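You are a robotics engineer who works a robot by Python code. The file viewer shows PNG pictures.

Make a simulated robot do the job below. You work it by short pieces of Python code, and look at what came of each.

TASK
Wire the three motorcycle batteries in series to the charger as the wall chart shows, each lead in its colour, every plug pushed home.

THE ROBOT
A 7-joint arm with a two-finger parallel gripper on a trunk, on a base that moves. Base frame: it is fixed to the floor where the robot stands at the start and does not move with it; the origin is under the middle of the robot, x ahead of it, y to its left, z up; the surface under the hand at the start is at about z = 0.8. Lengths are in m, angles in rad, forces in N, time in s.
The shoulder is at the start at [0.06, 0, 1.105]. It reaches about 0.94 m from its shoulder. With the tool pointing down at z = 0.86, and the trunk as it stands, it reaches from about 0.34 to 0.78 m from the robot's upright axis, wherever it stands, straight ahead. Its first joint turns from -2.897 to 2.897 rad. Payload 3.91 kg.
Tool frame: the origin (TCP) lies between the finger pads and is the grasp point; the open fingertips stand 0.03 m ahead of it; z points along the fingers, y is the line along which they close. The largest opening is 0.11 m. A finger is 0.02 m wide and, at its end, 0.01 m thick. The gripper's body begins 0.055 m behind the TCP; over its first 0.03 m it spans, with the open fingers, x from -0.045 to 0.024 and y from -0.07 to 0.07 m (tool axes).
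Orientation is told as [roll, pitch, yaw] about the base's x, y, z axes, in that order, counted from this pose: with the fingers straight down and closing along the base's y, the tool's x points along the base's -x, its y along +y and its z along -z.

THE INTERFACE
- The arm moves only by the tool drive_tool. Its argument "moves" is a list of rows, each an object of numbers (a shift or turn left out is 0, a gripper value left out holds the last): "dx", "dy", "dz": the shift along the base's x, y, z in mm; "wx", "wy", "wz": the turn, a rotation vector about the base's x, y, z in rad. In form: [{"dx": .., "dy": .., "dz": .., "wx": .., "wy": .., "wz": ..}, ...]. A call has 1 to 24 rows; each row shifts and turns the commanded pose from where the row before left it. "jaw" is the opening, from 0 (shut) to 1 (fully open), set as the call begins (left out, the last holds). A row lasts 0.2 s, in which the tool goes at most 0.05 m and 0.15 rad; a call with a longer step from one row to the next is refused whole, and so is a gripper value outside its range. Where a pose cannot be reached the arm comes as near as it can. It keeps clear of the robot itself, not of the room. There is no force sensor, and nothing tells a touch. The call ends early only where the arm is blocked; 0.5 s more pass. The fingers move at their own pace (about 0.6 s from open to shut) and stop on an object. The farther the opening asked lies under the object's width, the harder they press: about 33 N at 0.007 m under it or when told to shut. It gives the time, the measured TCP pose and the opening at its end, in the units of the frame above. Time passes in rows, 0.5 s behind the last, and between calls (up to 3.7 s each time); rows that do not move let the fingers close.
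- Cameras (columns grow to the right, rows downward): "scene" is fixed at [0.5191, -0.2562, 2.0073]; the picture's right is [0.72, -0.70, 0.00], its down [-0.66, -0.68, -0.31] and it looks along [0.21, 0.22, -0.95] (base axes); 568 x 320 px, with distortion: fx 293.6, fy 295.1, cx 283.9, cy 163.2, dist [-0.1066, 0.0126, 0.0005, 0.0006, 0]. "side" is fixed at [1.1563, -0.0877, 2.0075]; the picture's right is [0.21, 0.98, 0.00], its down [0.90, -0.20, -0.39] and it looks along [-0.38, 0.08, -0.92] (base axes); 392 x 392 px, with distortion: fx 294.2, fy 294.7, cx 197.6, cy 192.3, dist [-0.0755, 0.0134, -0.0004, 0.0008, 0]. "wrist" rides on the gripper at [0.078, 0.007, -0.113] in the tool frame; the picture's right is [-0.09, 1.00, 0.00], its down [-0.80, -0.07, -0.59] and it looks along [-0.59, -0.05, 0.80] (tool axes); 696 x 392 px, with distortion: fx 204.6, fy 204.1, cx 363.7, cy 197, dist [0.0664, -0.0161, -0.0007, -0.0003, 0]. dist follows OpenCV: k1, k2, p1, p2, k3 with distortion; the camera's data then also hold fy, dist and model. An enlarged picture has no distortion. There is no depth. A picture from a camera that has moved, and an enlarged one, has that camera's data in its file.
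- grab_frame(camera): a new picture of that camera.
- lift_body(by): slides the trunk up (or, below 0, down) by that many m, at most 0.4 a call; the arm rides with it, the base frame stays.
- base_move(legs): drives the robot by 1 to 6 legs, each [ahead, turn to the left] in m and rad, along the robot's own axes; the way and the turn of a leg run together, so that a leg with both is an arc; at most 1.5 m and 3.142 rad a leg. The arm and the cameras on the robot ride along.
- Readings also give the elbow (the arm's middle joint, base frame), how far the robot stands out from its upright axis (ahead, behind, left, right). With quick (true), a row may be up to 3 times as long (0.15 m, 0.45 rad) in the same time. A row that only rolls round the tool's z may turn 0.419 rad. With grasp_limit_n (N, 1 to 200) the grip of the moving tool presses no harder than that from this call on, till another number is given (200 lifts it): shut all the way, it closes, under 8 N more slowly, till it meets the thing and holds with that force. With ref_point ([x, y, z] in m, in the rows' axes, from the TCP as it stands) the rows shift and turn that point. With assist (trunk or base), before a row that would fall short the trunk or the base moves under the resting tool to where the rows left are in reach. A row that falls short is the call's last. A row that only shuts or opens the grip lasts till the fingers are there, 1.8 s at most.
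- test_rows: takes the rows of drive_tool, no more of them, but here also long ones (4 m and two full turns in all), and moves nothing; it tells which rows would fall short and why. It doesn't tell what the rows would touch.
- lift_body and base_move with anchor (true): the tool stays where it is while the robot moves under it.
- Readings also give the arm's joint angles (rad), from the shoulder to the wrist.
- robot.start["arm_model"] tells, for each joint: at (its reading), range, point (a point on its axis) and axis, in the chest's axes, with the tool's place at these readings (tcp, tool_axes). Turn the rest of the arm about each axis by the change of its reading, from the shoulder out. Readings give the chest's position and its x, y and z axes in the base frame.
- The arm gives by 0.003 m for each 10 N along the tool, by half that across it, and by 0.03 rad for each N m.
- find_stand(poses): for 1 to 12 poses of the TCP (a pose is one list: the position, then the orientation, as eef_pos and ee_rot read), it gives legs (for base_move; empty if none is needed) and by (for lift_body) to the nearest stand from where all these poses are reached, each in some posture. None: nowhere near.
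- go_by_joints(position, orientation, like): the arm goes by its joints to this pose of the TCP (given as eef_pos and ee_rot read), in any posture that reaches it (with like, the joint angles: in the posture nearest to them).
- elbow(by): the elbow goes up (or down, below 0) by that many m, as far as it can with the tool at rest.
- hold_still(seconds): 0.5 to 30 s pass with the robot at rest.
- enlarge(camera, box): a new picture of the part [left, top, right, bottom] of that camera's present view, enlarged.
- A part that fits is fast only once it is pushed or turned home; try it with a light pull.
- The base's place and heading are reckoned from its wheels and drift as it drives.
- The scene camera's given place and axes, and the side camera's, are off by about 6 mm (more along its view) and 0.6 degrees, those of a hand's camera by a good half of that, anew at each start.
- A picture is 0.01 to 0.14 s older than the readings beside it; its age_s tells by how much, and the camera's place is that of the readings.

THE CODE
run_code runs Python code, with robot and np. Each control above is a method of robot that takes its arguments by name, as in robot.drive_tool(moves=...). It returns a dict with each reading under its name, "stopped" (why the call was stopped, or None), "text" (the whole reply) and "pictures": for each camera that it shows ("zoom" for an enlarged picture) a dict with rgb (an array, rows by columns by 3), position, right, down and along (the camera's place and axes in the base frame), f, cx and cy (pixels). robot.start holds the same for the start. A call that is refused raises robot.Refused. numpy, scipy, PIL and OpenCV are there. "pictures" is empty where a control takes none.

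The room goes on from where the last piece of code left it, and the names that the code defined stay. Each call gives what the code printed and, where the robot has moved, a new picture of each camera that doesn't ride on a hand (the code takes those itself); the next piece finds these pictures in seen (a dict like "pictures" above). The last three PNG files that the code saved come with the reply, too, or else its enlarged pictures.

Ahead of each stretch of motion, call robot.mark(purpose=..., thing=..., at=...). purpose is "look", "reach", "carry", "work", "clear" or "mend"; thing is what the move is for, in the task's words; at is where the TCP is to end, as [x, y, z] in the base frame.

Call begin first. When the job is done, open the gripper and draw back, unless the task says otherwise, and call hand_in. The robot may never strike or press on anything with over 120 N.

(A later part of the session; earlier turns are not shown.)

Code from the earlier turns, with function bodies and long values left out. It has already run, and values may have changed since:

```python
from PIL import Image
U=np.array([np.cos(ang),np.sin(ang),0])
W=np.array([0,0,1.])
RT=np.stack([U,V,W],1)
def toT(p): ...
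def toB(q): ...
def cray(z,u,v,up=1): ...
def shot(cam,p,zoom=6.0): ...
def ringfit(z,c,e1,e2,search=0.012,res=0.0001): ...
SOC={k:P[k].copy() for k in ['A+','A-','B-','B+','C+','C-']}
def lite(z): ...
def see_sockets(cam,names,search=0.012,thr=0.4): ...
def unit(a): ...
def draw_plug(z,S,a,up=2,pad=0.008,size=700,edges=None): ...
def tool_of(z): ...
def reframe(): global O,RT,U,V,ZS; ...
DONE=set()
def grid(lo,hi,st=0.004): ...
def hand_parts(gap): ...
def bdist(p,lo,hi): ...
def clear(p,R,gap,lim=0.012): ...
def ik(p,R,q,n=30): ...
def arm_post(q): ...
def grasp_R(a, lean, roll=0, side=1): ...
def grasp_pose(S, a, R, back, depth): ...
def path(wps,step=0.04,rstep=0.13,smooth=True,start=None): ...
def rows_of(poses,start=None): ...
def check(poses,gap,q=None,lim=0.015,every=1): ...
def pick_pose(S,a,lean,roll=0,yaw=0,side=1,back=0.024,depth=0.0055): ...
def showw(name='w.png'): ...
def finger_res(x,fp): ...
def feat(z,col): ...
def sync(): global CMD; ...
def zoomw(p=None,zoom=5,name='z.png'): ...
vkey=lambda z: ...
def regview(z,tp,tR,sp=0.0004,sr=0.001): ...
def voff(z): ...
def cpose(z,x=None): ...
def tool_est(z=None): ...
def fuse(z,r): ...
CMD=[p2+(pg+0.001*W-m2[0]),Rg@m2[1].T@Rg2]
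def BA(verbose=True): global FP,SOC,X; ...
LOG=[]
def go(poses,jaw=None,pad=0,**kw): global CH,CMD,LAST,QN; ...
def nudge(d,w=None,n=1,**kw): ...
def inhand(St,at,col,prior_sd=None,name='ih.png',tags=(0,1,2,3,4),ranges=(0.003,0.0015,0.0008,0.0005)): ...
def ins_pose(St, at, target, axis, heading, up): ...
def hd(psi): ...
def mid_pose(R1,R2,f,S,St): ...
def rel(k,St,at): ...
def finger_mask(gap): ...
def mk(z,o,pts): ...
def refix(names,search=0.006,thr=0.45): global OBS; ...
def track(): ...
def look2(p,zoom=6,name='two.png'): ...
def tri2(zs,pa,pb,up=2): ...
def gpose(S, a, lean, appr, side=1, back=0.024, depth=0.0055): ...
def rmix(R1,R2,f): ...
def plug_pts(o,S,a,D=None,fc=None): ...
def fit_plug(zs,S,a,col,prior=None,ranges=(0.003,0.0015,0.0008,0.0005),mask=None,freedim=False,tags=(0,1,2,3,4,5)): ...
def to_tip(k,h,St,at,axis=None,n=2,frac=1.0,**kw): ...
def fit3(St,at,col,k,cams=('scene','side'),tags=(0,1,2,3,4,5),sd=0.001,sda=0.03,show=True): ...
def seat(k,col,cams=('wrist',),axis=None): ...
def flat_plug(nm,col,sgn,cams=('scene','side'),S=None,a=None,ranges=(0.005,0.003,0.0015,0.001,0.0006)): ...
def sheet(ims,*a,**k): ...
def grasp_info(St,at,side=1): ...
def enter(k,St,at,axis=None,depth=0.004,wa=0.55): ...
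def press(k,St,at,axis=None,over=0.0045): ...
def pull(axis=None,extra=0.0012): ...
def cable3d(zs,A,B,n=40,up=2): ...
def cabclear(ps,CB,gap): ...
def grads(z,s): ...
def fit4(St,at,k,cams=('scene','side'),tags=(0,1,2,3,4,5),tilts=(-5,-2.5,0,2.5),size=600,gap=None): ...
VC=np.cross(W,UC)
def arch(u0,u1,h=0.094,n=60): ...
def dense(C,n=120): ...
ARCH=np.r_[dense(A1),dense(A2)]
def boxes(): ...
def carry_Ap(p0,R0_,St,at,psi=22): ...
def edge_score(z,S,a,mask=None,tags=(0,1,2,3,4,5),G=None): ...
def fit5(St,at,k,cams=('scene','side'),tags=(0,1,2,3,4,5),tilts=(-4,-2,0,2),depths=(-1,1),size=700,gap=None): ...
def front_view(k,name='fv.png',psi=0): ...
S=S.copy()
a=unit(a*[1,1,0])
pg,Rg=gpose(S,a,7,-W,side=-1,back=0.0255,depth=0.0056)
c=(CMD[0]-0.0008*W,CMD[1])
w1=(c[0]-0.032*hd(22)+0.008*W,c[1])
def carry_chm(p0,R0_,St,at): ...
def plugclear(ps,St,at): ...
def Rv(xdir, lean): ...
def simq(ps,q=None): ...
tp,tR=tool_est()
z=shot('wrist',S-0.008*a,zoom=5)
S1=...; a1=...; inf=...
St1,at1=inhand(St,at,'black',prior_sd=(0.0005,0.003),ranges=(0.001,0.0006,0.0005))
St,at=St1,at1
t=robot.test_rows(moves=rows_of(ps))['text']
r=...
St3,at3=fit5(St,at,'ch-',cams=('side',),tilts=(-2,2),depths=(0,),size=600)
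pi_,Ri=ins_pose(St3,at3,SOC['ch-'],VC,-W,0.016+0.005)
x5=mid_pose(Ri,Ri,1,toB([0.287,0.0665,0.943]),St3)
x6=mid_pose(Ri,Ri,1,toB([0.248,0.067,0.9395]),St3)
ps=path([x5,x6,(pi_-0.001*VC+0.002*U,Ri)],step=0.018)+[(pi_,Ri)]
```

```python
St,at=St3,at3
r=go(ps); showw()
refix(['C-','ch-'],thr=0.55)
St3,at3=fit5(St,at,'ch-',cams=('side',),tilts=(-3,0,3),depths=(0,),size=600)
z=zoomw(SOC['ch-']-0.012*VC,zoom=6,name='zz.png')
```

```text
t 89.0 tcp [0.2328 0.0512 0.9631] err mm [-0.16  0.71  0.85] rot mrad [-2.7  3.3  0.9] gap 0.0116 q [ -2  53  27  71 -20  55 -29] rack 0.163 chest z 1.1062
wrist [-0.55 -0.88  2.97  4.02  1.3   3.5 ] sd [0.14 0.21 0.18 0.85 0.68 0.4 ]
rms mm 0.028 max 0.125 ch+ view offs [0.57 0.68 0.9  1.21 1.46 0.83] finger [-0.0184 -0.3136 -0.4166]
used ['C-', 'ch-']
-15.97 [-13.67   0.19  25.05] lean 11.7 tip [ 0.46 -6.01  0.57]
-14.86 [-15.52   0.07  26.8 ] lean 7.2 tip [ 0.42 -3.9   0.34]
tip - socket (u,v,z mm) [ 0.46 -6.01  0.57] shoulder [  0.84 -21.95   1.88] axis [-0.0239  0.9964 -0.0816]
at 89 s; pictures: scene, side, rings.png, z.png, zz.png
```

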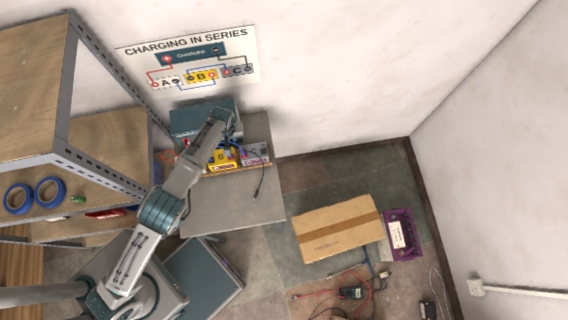

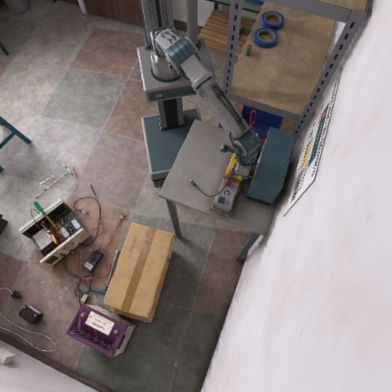

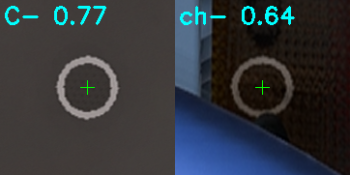

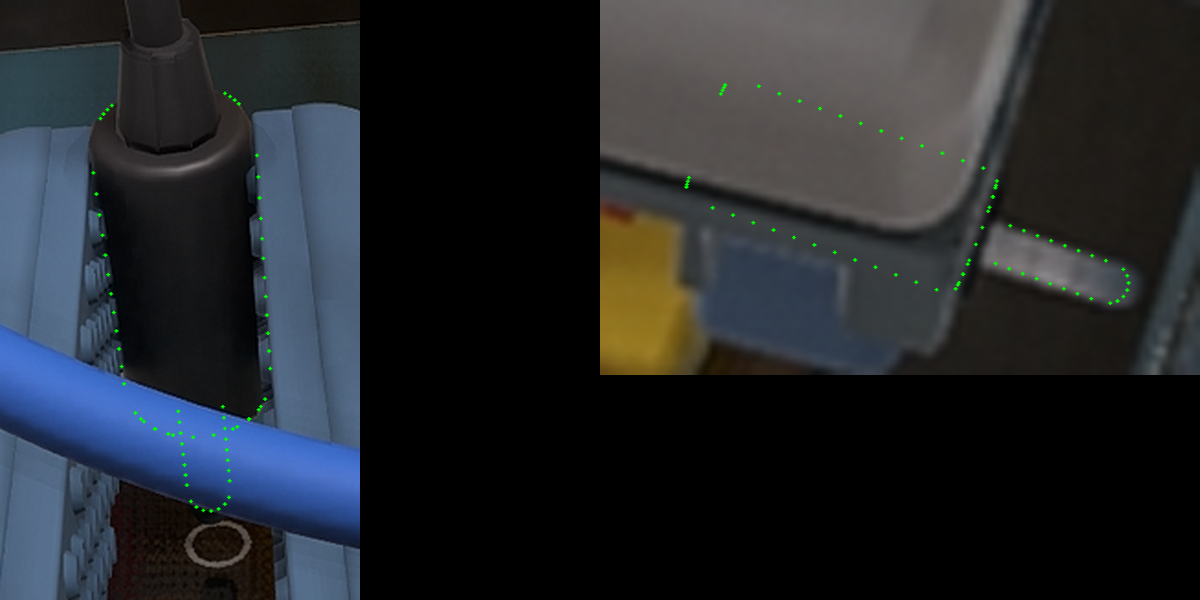

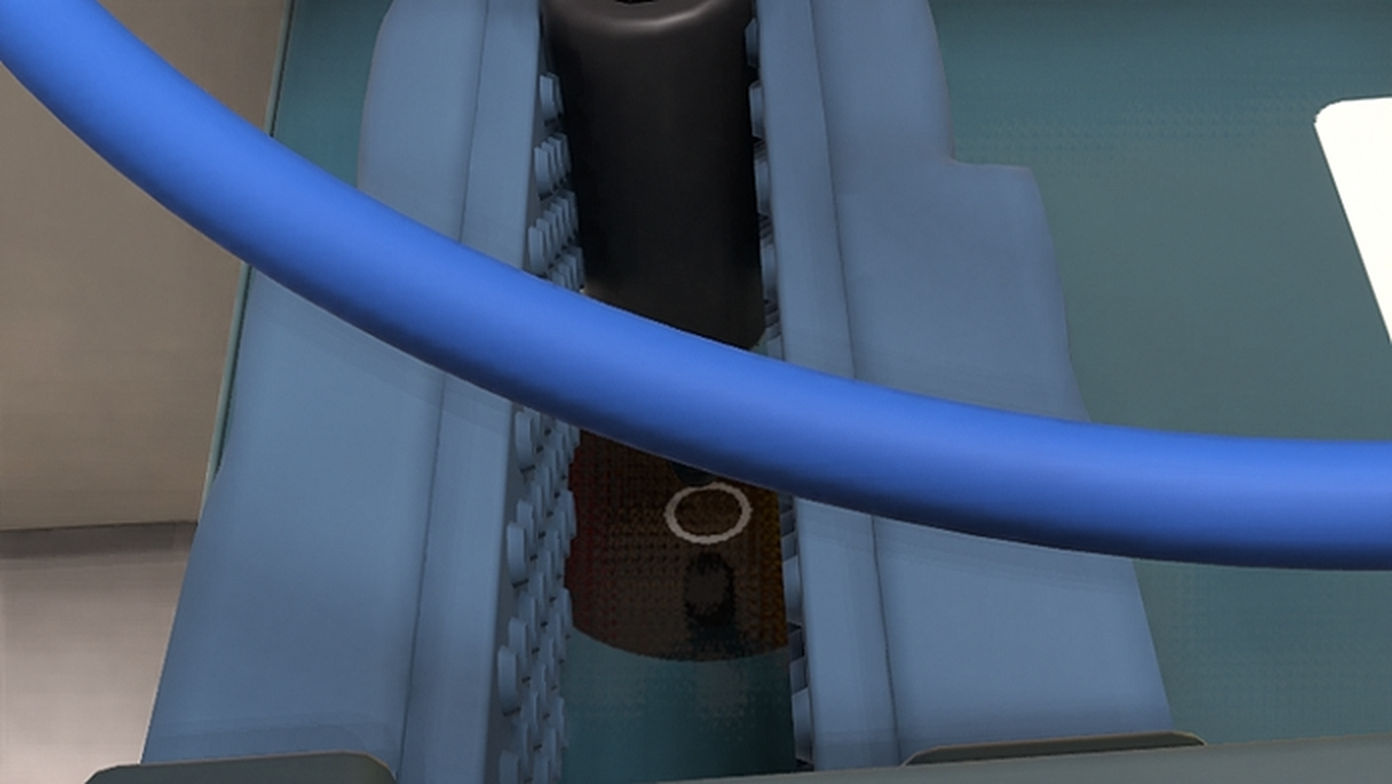

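```python
import inspect
print(St*1000, at)
print(rel('ch-',St,at))
```

```text
[-15.3994  -0.0131  26.5836] [-0.9921 -0.004   0.1252]
tip - socket (u,v,z mm) [ 0.53 -4.04  0.53] shoulder [  0.98 -20.04   0.57] axis [-0.0282  0.9996 -0.0026]
(array([0.6988, 0.2369, 0.9383]), array([ 0.5298,  0.8481, -0.0026]))
at 89 s; pictures: none, as the robot has not moved
```

```python
tp,tR=tool_est()
z1=shot('wrist',SOC['ch-']-0.012*VC,zoom=5); z2=shot('side',SOC['ch-']-0.012*VC,zoom=6); z3=shot('scene',SOC['ch-']-0.012*VC,zoom=6)
S=tp+tR@St; a=tR@at
ims=[draw_plug(z,S,a,size=600) for z in (z1,z2,z3) if z is not None]
sheet(ims,'z.png',3)
showw()
print(RT.T@VC)
```

```text
[-0.0272  0.9996  0.    ]
at 89 s; pictures: z.png, w.png
```

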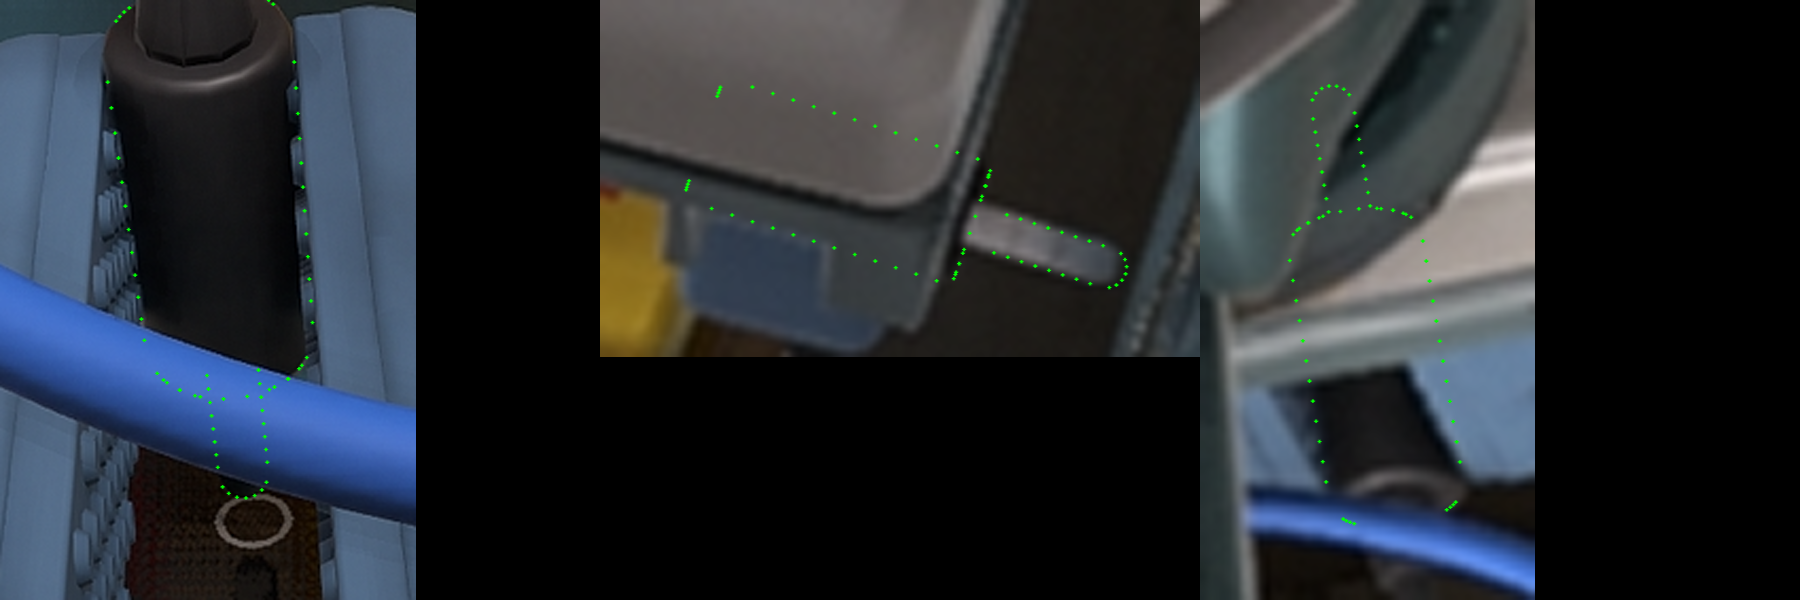

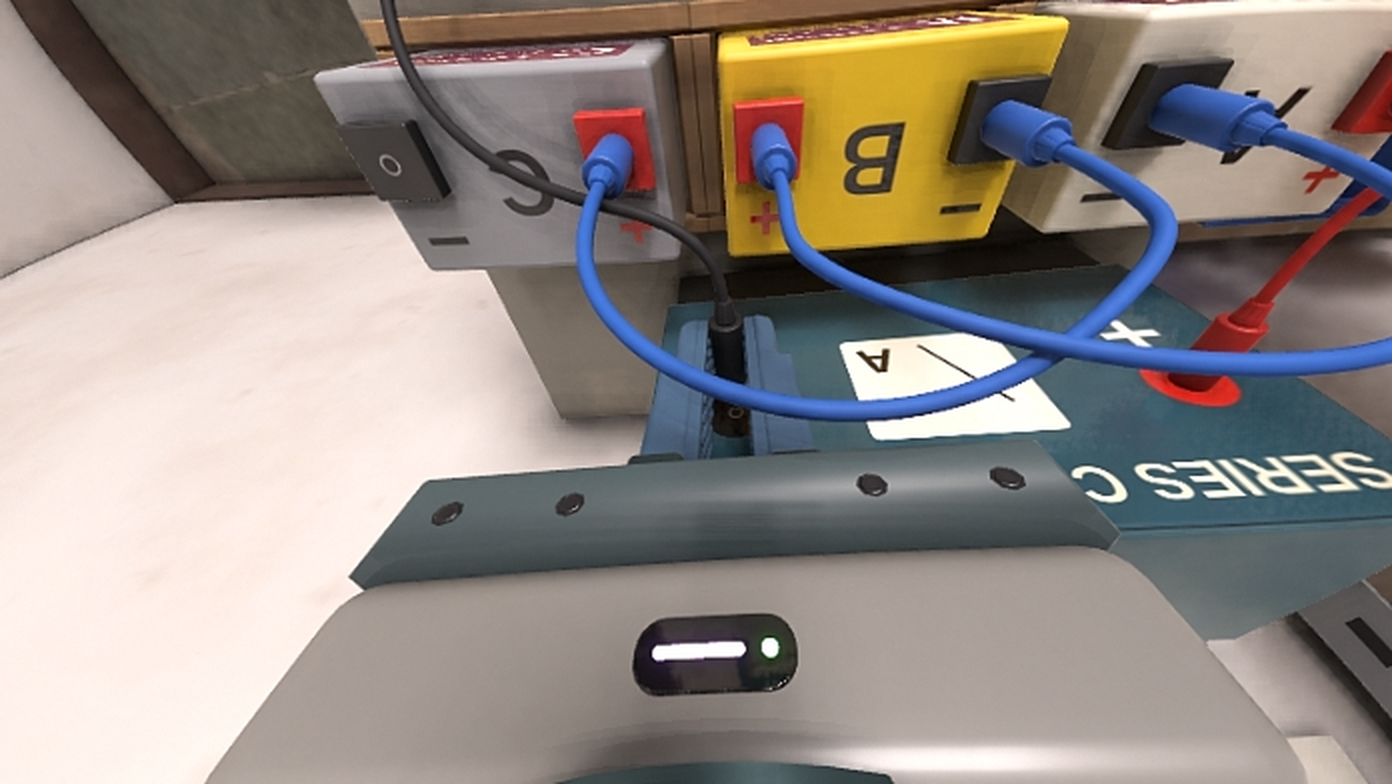

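```python
tp,tR=tool_est()
robot.mark(purpose='work',thing='black plug into charger minus socket',at=[float(x) for x in tp+0.021*VC])
r=enter('ch-',St,at,axis=VC,depth=0.003,wa=0.75)
rel('ch-',St,at)
tp,tR=tool_est()
z1=shot('wrist',SOC['ch-']-0.012*VC,zoom=5); z2=shot('side',SOC['ch-']-0.012*VC,zoom=6); z3=shot('scene',SOC['ch-']-0.012*VC,zoom=6)
S=tp+tR@St; a=tR@at
ims=[draw_plug(z,S,a,size=600) for z in (z1,z2,z3) if z is not None]
sheet(ims,'z.png',3)
```

```text
actual [ 0.5299 -4.0423  0.5271] commanded [ 0.1792 -4.9735 -0.0245]
t 90.5 tcp [0.2329 0.0591 0.9623] err mm [0.56 0.64 0.59] rot mrad [-5.7  3.4  4.6] gap 0.0116 q [ -3  54  27  69 -21  56 -29] rack 0.158 chest z 1.1062
tip - socket (u,v,z mm) [-0.05  3.49 -0.02] shoulder [  0.45 -12.51   0.04] axis [-0.0311  0.9995 -0.0036]
at 91 s; pictures: scene, side, z.png
```

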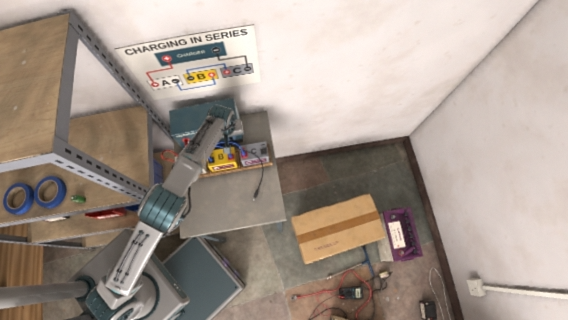

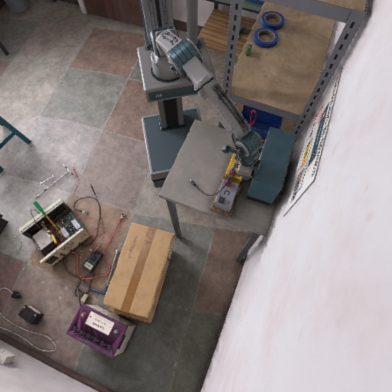

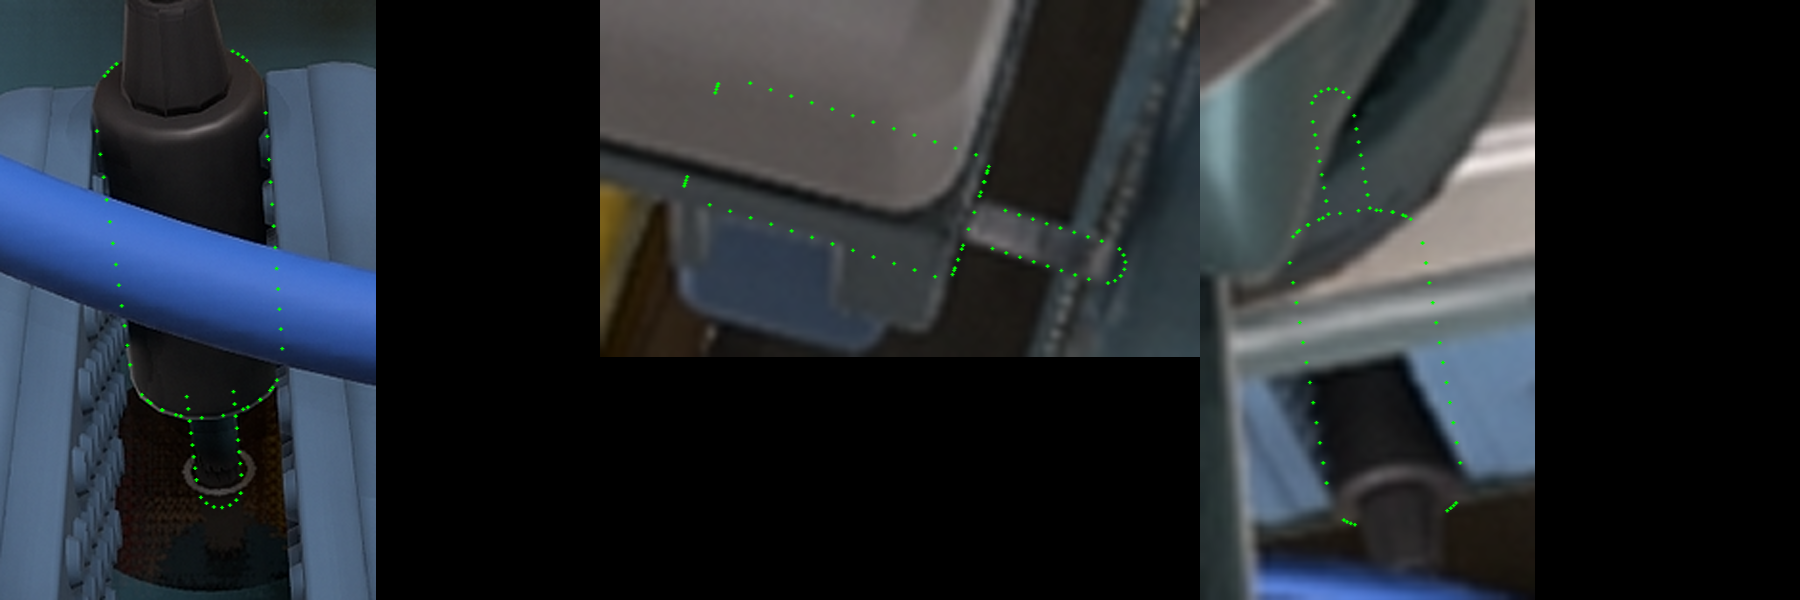

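```python
r=press('ch-',St,at,axis=VC,over=0.004)
rel('ch-',St,at)
tp,tR=tool_est()
z1=shot('wrist',SOC['ch-']-0.012*VC,zoom=5); z2=shot('side',SOC['ch-']-0.012*VC,zoom=6); z3=shot('scene',SOC['ch-']-0.012*VC,zoom=6)
S=tp+tR@St; a=tR@at
ims=[draw_plug(z,S,a,size=600) for z in (z1,z2,z3) if z is not None]
sheet(ims,'z.png',3)
Image.fromarray(z1['rgb']).resize((1392,784),Image.LANCZOS).save('w.png')
```

```text
t 91.8 tcp [0.2331 0.0726 0.9622] err mm [ 1.16 -3.2   0.45] rot mrad [-14.5   7.7   4. ] gap 0.0116 q [ -5  56  27  65 -21  59 -29] rack 0.151 chest z 1.1052
tip - socket (u,v,z mm) [ 0.   16.72 -0.46] shoulder [ 0.49  0.73 -0.26] axis [-0.0305  0.9995 -0.0124]
at 92 s; pictures: scene, side, z.png, w.png
```

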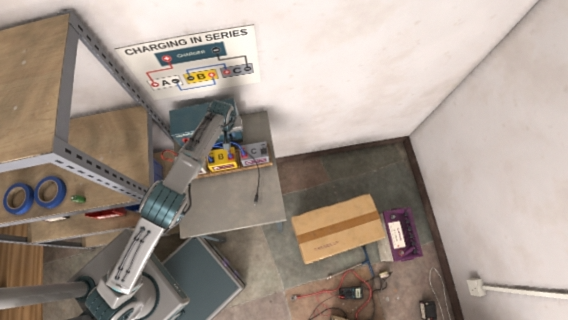

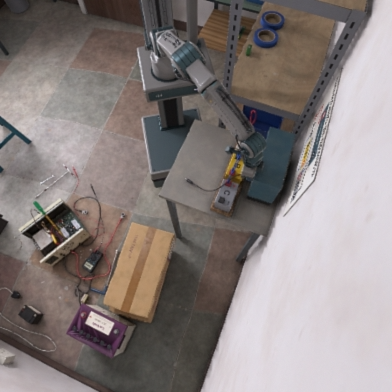

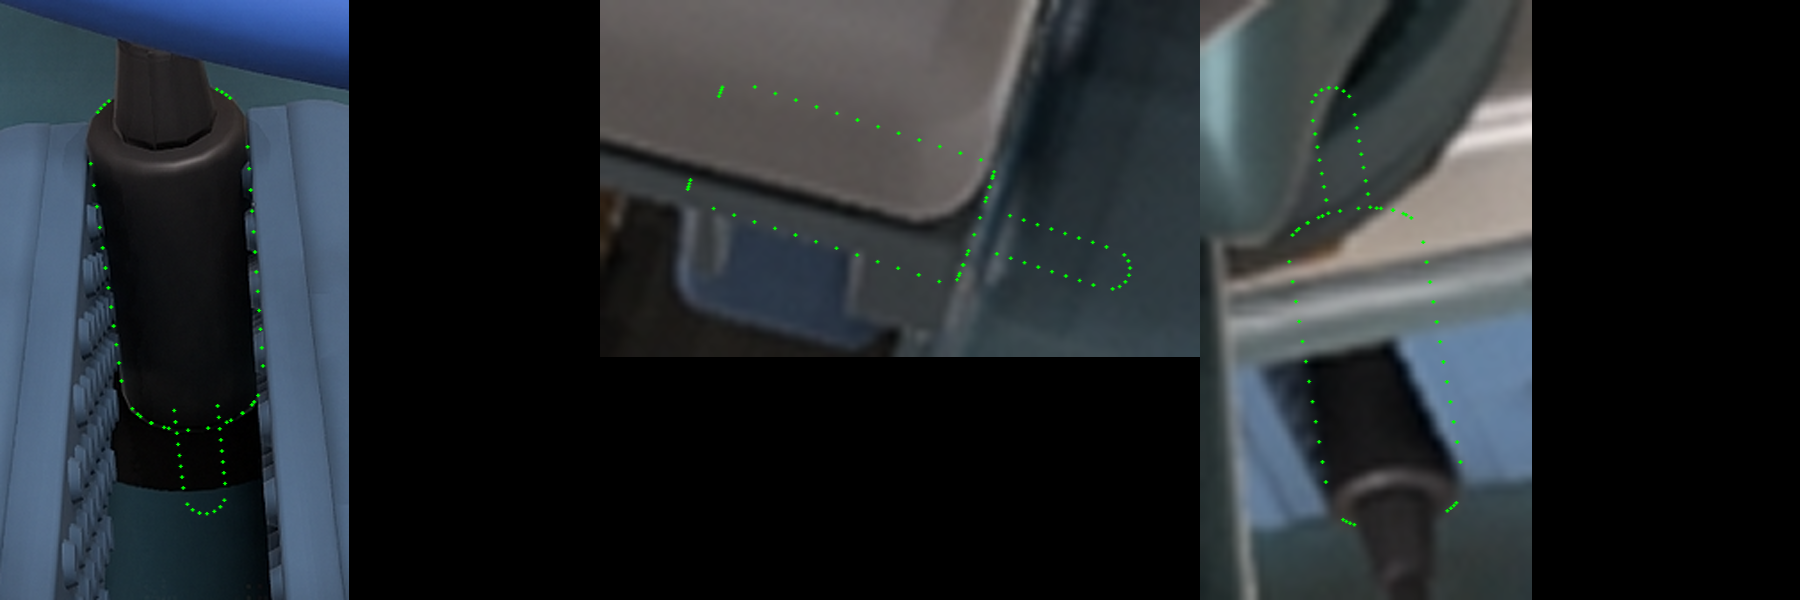

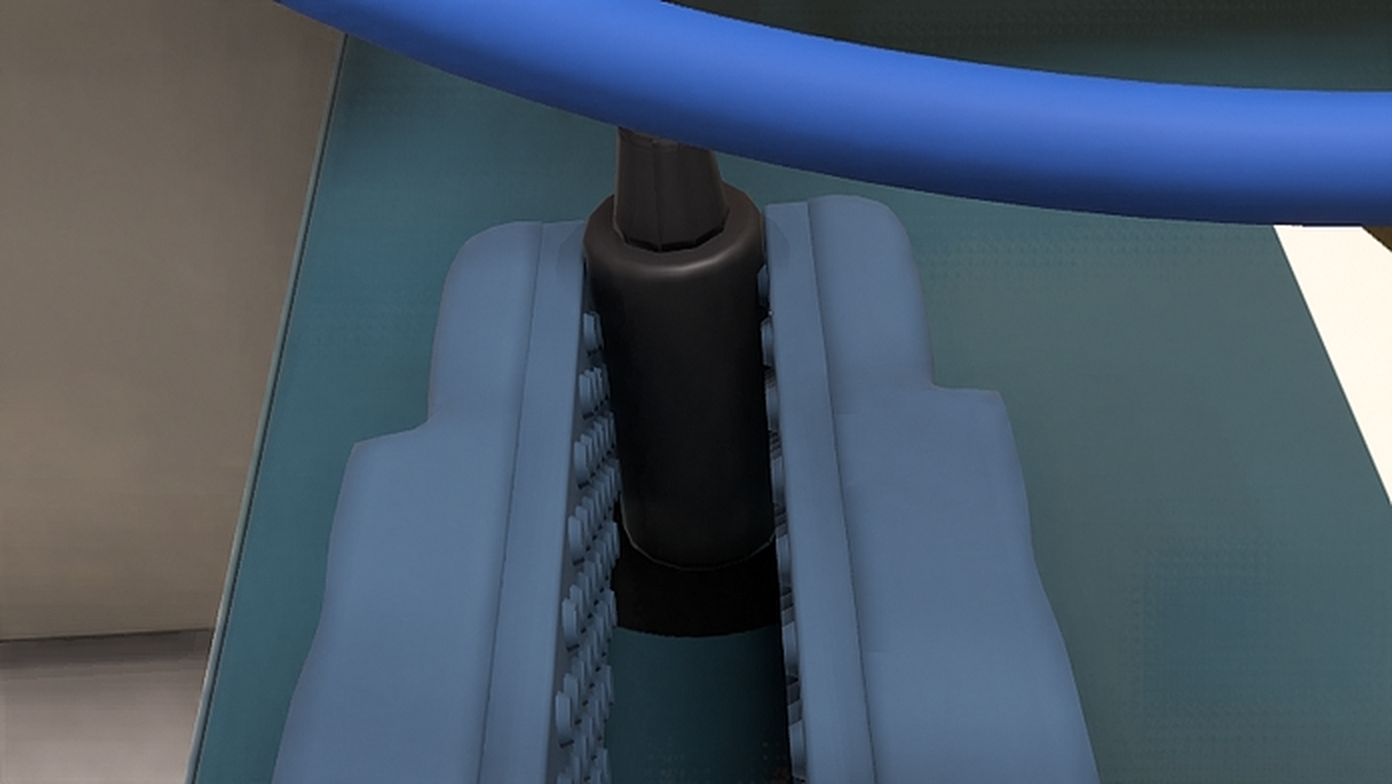

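```python
r=pull(axis=VC,extra=0.0012)
rel('ch-',St,at)
tp,tR=tool_est()
z1=shot('wrist',SOC['ch-']-0.012*VC,zoom=5); z2=shot('side',SOC['ch-']-0.012*VC,zoom=6); z3=shot('scene',SOC['ch-']-0.012*VC,zoom=6)
S=tp+tR@St; a=tR@at
ims=[draw_plug(z,S,a,size=600) for z in (z1,z2,z3) if z is not None]
sheet(ims,'z.png',3)
Image.fromarray(z1['rgb']).resize((1392,784),Image.LANCZOS).save('w.png')
```

```text
give mm 3.23
t 92.7 tcp [0.2325 0.0719 0.9612] err mm [ 0.43  0.51 -0.53] rot mrad [-3.6  3.2  2.7] gap 0.0116 q [ -5  56  27  66 -21  57 -28] rack 0.151 chest z 1.1049
tip - socket (u,v,z mm) [-0.45 16.27 -1.07] shoulder [ 0.02  0.28 -1.04] axis [-0.0291  0.9996 -0.0016]
at 93 s; pictures: scene, side, z.png, w.png
```

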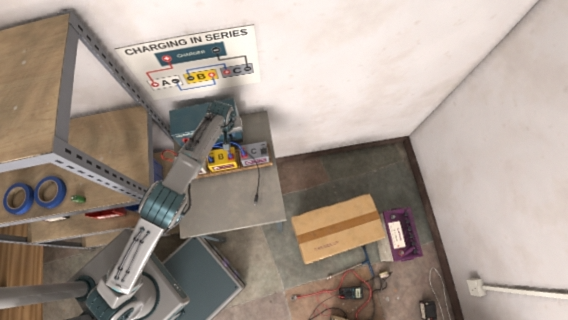

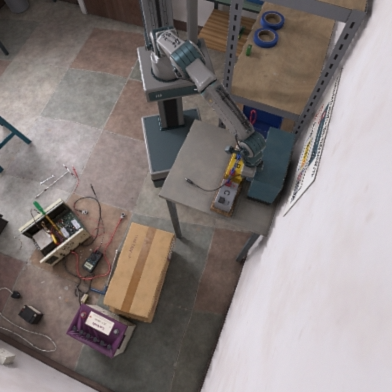

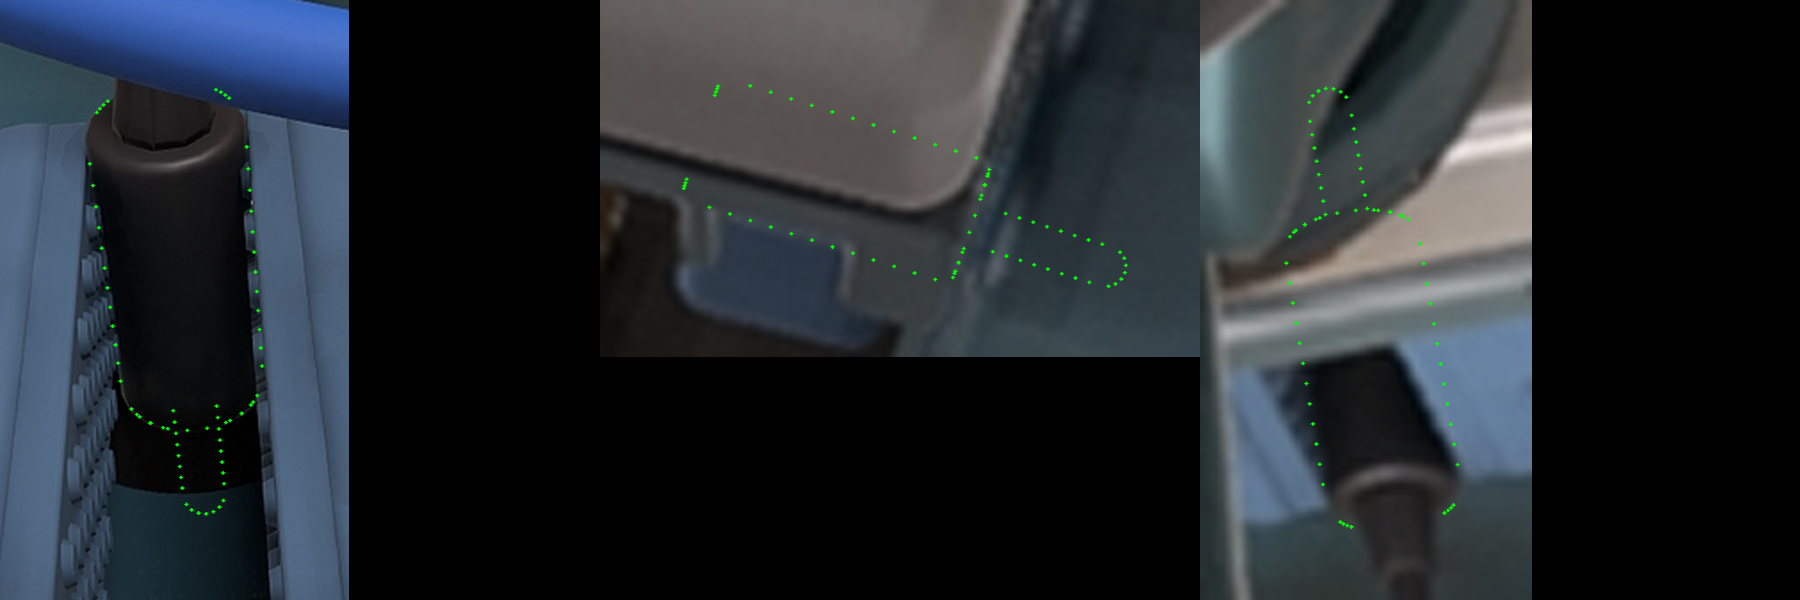

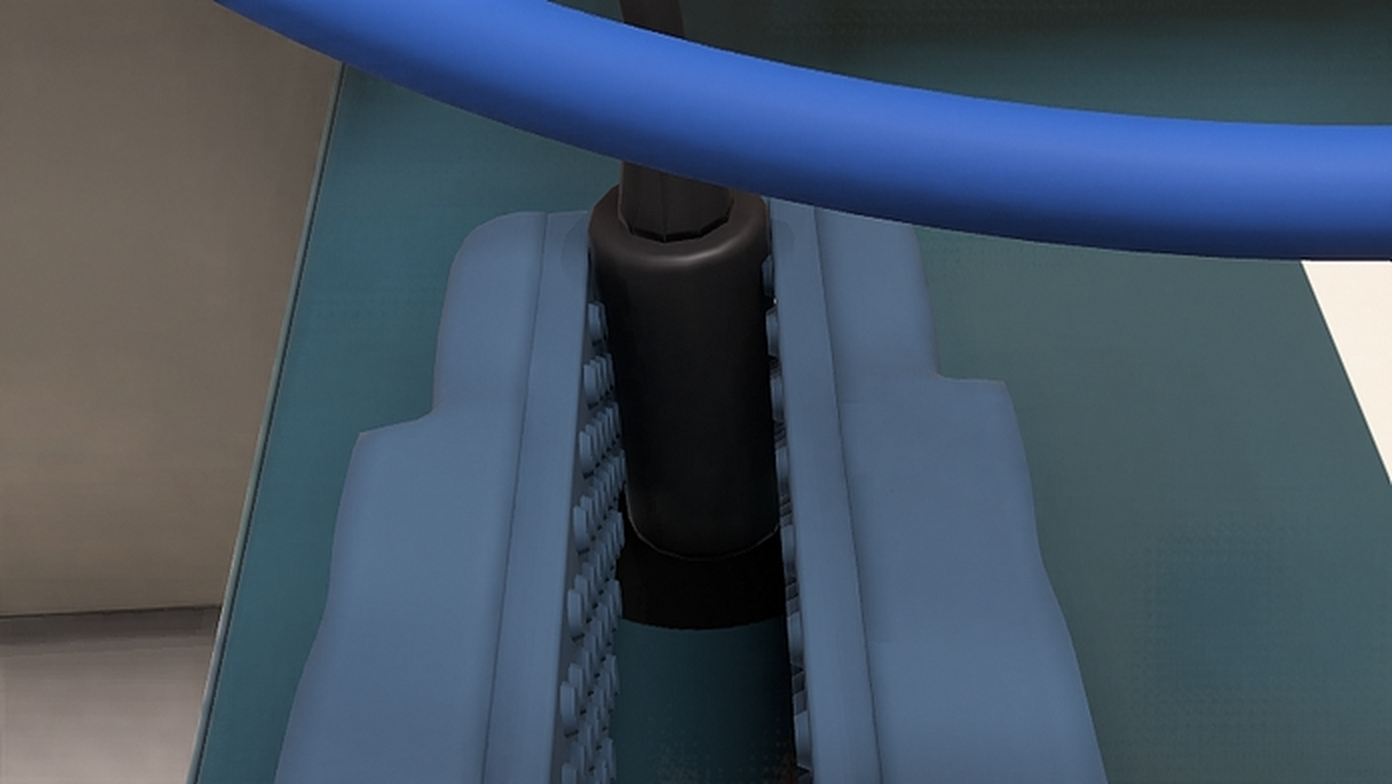

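```python
zA=z1
r=nudge(-0.001*VC)
rel('ch-',St,at)
tp,tR=tool_est()
z1=shot('wrist',SOC['ch-']-0.012*VC,zoom=5)
Image.fromarray(z1['rgb']).resize((1392,784),Image.LANCZOS).save('w.png')
for l in LOG[-5:]: print(l[0], np.round(toT(l[1])*1000,2), l[3] if not hasattr(l[3],'__len__') else [np.round(toT(x[0] if isinstance(x,(tuple,list)) else x)*1000,2) for x in l[3]])
```

```text
t 93.2 tcp [0.2329 0.0728 0.9614] err mm [ 0.81  2.42 -0.37] rot mrad [0.1 1.2 3.1] gap 0.0116 q [ -5  56  27  66 -21  57 -28] rack 0.151 chest z 1.1049
tip - socket (u,v,z mm) [-0.01 17.27 -0.78] shoulder [ 0.46  1.28 -0.81] axis [-0.0295  0.9996  0.002 ]
89.0 [232.94  50.57 962.22] [array([232.83,  50.55, 961.99]), array([232.39,  52.53, 963.5 ]), array([233.03,  50.88, 963.56])]
90.5 [232.37  58.48 961.76] [array([234.43,  58.79, 961.06]), array([231.73,  59.3 , 961.9 ]), array([232.7 ,  59.24, 963.65])]
91.8 [231.9   75.78 961.76] [array([233.46,  71.93, 963.44]), array([233.41,  73.03, 962.1 ]), array([232.5 ,  72.71, 961.37])]
92.7 [232.02  71.35 961.76] [array([231.9 ,  70.1 , 961.38]), array([233.27,  72.69, 961.7 ]), array([232.26,  72.54, 960.76])]
93.2 [232.05  70.35 961.76] [array([233.24,  72.19, 961.22]), array([233.19,  72.64, 961.6 ]), array([232.33,  73.29, 961.37])]
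at 93 s; pictures: scene, side, w.png
```

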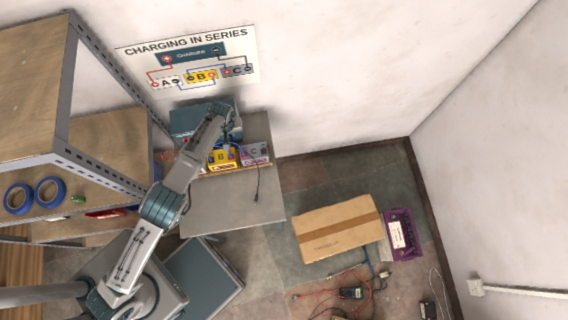

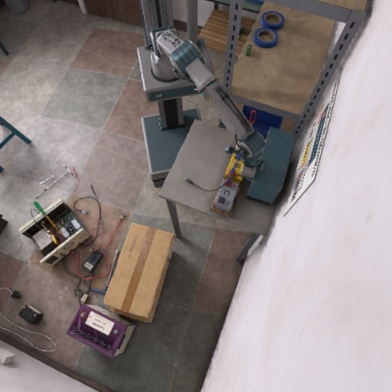

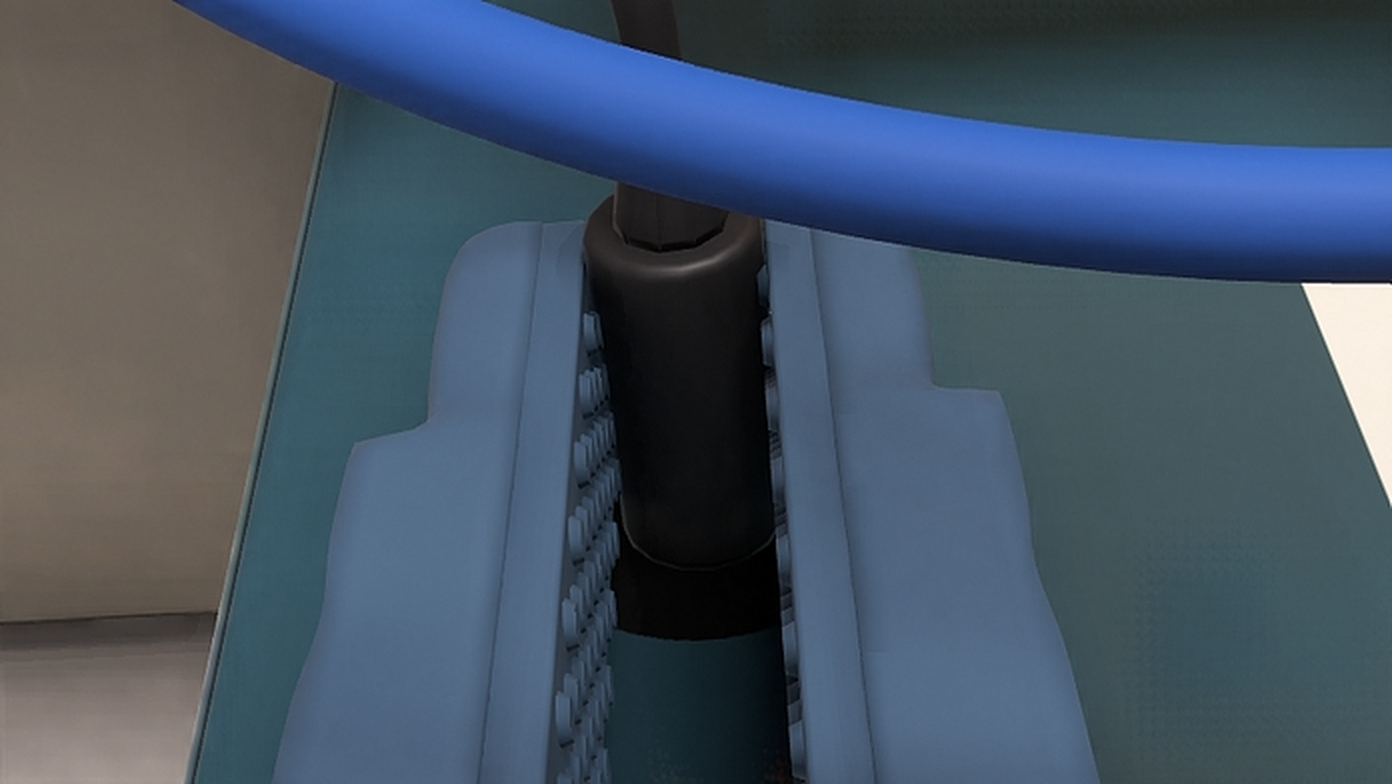

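```python
DONE.add('ch-')
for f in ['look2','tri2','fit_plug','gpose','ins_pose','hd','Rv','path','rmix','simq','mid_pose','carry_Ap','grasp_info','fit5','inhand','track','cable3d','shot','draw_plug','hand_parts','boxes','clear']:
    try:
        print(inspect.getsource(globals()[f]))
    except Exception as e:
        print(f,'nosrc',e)
zs=look2(toB([0.30,-0.12,0.82]),4)
```

```text
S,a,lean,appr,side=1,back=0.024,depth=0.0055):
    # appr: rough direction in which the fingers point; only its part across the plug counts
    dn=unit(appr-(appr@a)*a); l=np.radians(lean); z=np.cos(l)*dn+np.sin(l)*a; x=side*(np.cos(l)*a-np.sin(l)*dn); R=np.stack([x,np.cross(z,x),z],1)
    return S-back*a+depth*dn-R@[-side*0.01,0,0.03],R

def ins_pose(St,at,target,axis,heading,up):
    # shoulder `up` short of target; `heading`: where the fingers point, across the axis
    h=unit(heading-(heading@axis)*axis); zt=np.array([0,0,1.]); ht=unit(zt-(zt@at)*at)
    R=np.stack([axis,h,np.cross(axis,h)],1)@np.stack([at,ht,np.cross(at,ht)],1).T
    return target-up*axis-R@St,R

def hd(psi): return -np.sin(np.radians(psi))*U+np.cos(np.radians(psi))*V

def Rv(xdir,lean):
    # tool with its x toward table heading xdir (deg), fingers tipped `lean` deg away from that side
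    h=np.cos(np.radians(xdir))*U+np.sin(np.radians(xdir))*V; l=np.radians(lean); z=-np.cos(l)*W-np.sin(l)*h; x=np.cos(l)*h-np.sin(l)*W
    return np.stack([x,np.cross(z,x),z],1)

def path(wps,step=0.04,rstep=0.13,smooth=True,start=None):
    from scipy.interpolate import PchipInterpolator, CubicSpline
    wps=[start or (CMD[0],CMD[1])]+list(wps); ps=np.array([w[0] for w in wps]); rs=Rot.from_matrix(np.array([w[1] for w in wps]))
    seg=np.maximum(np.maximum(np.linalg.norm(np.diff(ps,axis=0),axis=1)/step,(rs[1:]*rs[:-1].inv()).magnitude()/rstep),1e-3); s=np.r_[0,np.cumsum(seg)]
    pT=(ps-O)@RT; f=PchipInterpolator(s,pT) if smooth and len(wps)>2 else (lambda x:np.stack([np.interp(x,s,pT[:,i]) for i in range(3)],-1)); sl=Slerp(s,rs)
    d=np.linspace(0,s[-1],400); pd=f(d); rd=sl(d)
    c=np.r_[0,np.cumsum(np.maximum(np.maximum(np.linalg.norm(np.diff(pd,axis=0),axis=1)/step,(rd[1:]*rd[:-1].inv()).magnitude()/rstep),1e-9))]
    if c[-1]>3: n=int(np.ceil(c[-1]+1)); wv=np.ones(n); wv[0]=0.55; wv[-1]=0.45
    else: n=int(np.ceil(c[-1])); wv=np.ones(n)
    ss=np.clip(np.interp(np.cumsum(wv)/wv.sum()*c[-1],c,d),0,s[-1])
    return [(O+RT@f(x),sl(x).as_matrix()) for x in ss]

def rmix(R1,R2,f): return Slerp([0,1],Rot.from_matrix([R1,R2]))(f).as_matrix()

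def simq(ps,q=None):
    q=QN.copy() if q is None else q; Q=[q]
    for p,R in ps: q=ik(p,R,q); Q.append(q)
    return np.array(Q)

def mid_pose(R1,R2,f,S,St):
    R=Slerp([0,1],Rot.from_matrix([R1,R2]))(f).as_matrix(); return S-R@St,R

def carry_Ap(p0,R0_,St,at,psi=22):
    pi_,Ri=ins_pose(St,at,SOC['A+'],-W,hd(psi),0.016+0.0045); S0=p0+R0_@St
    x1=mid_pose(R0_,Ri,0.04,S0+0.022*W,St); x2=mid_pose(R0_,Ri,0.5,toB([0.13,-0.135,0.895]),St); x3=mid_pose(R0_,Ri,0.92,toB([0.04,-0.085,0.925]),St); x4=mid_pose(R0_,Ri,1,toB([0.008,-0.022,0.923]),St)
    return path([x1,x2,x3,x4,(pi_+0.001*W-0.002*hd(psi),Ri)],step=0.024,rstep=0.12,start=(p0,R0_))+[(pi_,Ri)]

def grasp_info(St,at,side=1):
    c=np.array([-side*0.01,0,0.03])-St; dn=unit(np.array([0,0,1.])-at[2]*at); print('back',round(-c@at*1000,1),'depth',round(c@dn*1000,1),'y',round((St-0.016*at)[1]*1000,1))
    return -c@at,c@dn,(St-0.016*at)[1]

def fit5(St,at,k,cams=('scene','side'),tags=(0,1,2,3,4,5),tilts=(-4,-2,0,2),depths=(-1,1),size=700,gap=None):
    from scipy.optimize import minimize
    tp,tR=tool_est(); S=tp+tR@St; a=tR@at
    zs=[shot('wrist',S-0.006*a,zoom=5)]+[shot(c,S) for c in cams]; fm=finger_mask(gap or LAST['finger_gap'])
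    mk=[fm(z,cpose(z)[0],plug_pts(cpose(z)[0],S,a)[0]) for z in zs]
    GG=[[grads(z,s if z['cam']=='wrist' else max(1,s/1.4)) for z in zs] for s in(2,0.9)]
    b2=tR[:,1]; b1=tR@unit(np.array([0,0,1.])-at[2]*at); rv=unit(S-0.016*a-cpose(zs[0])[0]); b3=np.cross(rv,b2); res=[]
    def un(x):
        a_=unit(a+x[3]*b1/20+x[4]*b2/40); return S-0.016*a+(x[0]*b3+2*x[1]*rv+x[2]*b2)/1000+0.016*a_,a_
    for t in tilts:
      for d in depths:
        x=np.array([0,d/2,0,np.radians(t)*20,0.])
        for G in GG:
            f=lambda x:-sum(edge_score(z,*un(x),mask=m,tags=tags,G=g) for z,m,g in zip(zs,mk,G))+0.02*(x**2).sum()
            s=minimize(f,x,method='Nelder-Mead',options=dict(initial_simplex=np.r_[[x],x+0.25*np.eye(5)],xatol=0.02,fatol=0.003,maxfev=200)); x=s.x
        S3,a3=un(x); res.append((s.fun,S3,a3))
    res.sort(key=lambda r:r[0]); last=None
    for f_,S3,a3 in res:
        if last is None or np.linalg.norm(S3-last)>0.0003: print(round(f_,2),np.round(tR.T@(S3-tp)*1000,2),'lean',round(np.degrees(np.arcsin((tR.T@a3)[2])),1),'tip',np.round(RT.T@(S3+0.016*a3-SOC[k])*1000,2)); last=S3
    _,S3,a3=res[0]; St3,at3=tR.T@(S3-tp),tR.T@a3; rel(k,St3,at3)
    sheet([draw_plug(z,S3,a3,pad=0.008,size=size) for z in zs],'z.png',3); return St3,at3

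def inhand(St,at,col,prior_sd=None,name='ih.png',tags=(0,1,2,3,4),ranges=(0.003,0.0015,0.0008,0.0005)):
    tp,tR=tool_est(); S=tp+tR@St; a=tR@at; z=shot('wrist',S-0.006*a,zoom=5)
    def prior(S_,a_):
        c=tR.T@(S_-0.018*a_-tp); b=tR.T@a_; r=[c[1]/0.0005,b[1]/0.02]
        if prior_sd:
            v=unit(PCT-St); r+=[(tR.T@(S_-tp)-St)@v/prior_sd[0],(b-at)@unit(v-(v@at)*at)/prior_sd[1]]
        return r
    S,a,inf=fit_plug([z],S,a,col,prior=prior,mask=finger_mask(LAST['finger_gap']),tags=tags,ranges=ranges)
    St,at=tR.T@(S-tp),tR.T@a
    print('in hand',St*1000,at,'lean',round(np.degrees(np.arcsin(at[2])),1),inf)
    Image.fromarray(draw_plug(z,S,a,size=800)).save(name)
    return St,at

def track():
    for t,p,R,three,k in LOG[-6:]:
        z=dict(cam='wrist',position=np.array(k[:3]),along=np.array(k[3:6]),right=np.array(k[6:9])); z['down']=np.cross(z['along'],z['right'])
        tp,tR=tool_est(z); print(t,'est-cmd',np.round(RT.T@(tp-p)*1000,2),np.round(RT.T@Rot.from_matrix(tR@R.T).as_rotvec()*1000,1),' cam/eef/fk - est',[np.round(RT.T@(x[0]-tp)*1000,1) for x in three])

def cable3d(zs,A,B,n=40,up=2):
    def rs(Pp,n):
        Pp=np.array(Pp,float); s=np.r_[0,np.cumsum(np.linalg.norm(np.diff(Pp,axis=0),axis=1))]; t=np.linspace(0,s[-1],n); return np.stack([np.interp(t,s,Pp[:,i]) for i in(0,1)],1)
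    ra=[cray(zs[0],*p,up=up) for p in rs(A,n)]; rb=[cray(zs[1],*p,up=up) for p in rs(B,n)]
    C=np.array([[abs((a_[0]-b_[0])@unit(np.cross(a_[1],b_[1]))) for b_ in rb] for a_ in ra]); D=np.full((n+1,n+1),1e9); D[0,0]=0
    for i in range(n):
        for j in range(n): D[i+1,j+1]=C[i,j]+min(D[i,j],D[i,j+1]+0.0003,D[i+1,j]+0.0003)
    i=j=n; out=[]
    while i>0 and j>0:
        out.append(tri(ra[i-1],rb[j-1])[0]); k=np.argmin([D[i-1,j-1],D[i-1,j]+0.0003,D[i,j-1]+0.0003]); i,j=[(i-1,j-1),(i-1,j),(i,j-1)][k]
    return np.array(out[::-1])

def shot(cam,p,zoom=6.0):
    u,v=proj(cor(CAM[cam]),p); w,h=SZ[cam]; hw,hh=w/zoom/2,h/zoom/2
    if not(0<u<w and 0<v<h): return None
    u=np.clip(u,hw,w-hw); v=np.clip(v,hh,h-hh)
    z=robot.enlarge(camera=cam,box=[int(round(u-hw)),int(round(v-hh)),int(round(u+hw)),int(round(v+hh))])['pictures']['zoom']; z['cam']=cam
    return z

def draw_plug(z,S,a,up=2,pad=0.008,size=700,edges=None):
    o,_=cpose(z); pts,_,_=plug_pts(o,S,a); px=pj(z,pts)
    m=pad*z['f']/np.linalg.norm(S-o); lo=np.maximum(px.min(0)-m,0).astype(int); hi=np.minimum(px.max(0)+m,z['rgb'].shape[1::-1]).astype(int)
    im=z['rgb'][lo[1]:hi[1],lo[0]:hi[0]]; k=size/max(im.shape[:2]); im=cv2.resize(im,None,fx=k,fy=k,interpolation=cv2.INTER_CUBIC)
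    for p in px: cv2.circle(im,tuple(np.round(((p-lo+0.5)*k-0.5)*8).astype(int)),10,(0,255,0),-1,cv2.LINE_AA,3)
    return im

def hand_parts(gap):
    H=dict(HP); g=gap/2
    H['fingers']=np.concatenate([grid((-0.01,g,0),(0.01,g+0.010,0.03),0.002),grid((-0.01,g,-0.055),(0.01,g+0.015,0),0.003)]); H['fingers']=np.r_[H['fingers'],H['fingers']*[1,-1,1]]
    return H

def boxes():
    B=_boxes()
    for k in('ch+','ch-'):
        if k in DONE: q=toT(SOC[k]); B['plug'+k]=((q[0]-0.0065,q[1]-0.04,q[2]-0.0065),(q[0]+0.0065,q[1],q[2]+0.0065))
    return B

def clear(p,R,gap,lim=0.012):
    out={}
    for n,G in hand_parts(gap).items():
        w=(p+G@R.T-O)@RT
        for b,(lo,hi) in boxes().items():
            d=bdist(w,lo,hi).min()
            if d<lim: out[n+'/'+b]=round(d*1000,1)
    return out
at 93 s; pictures: a.png, b.png
```

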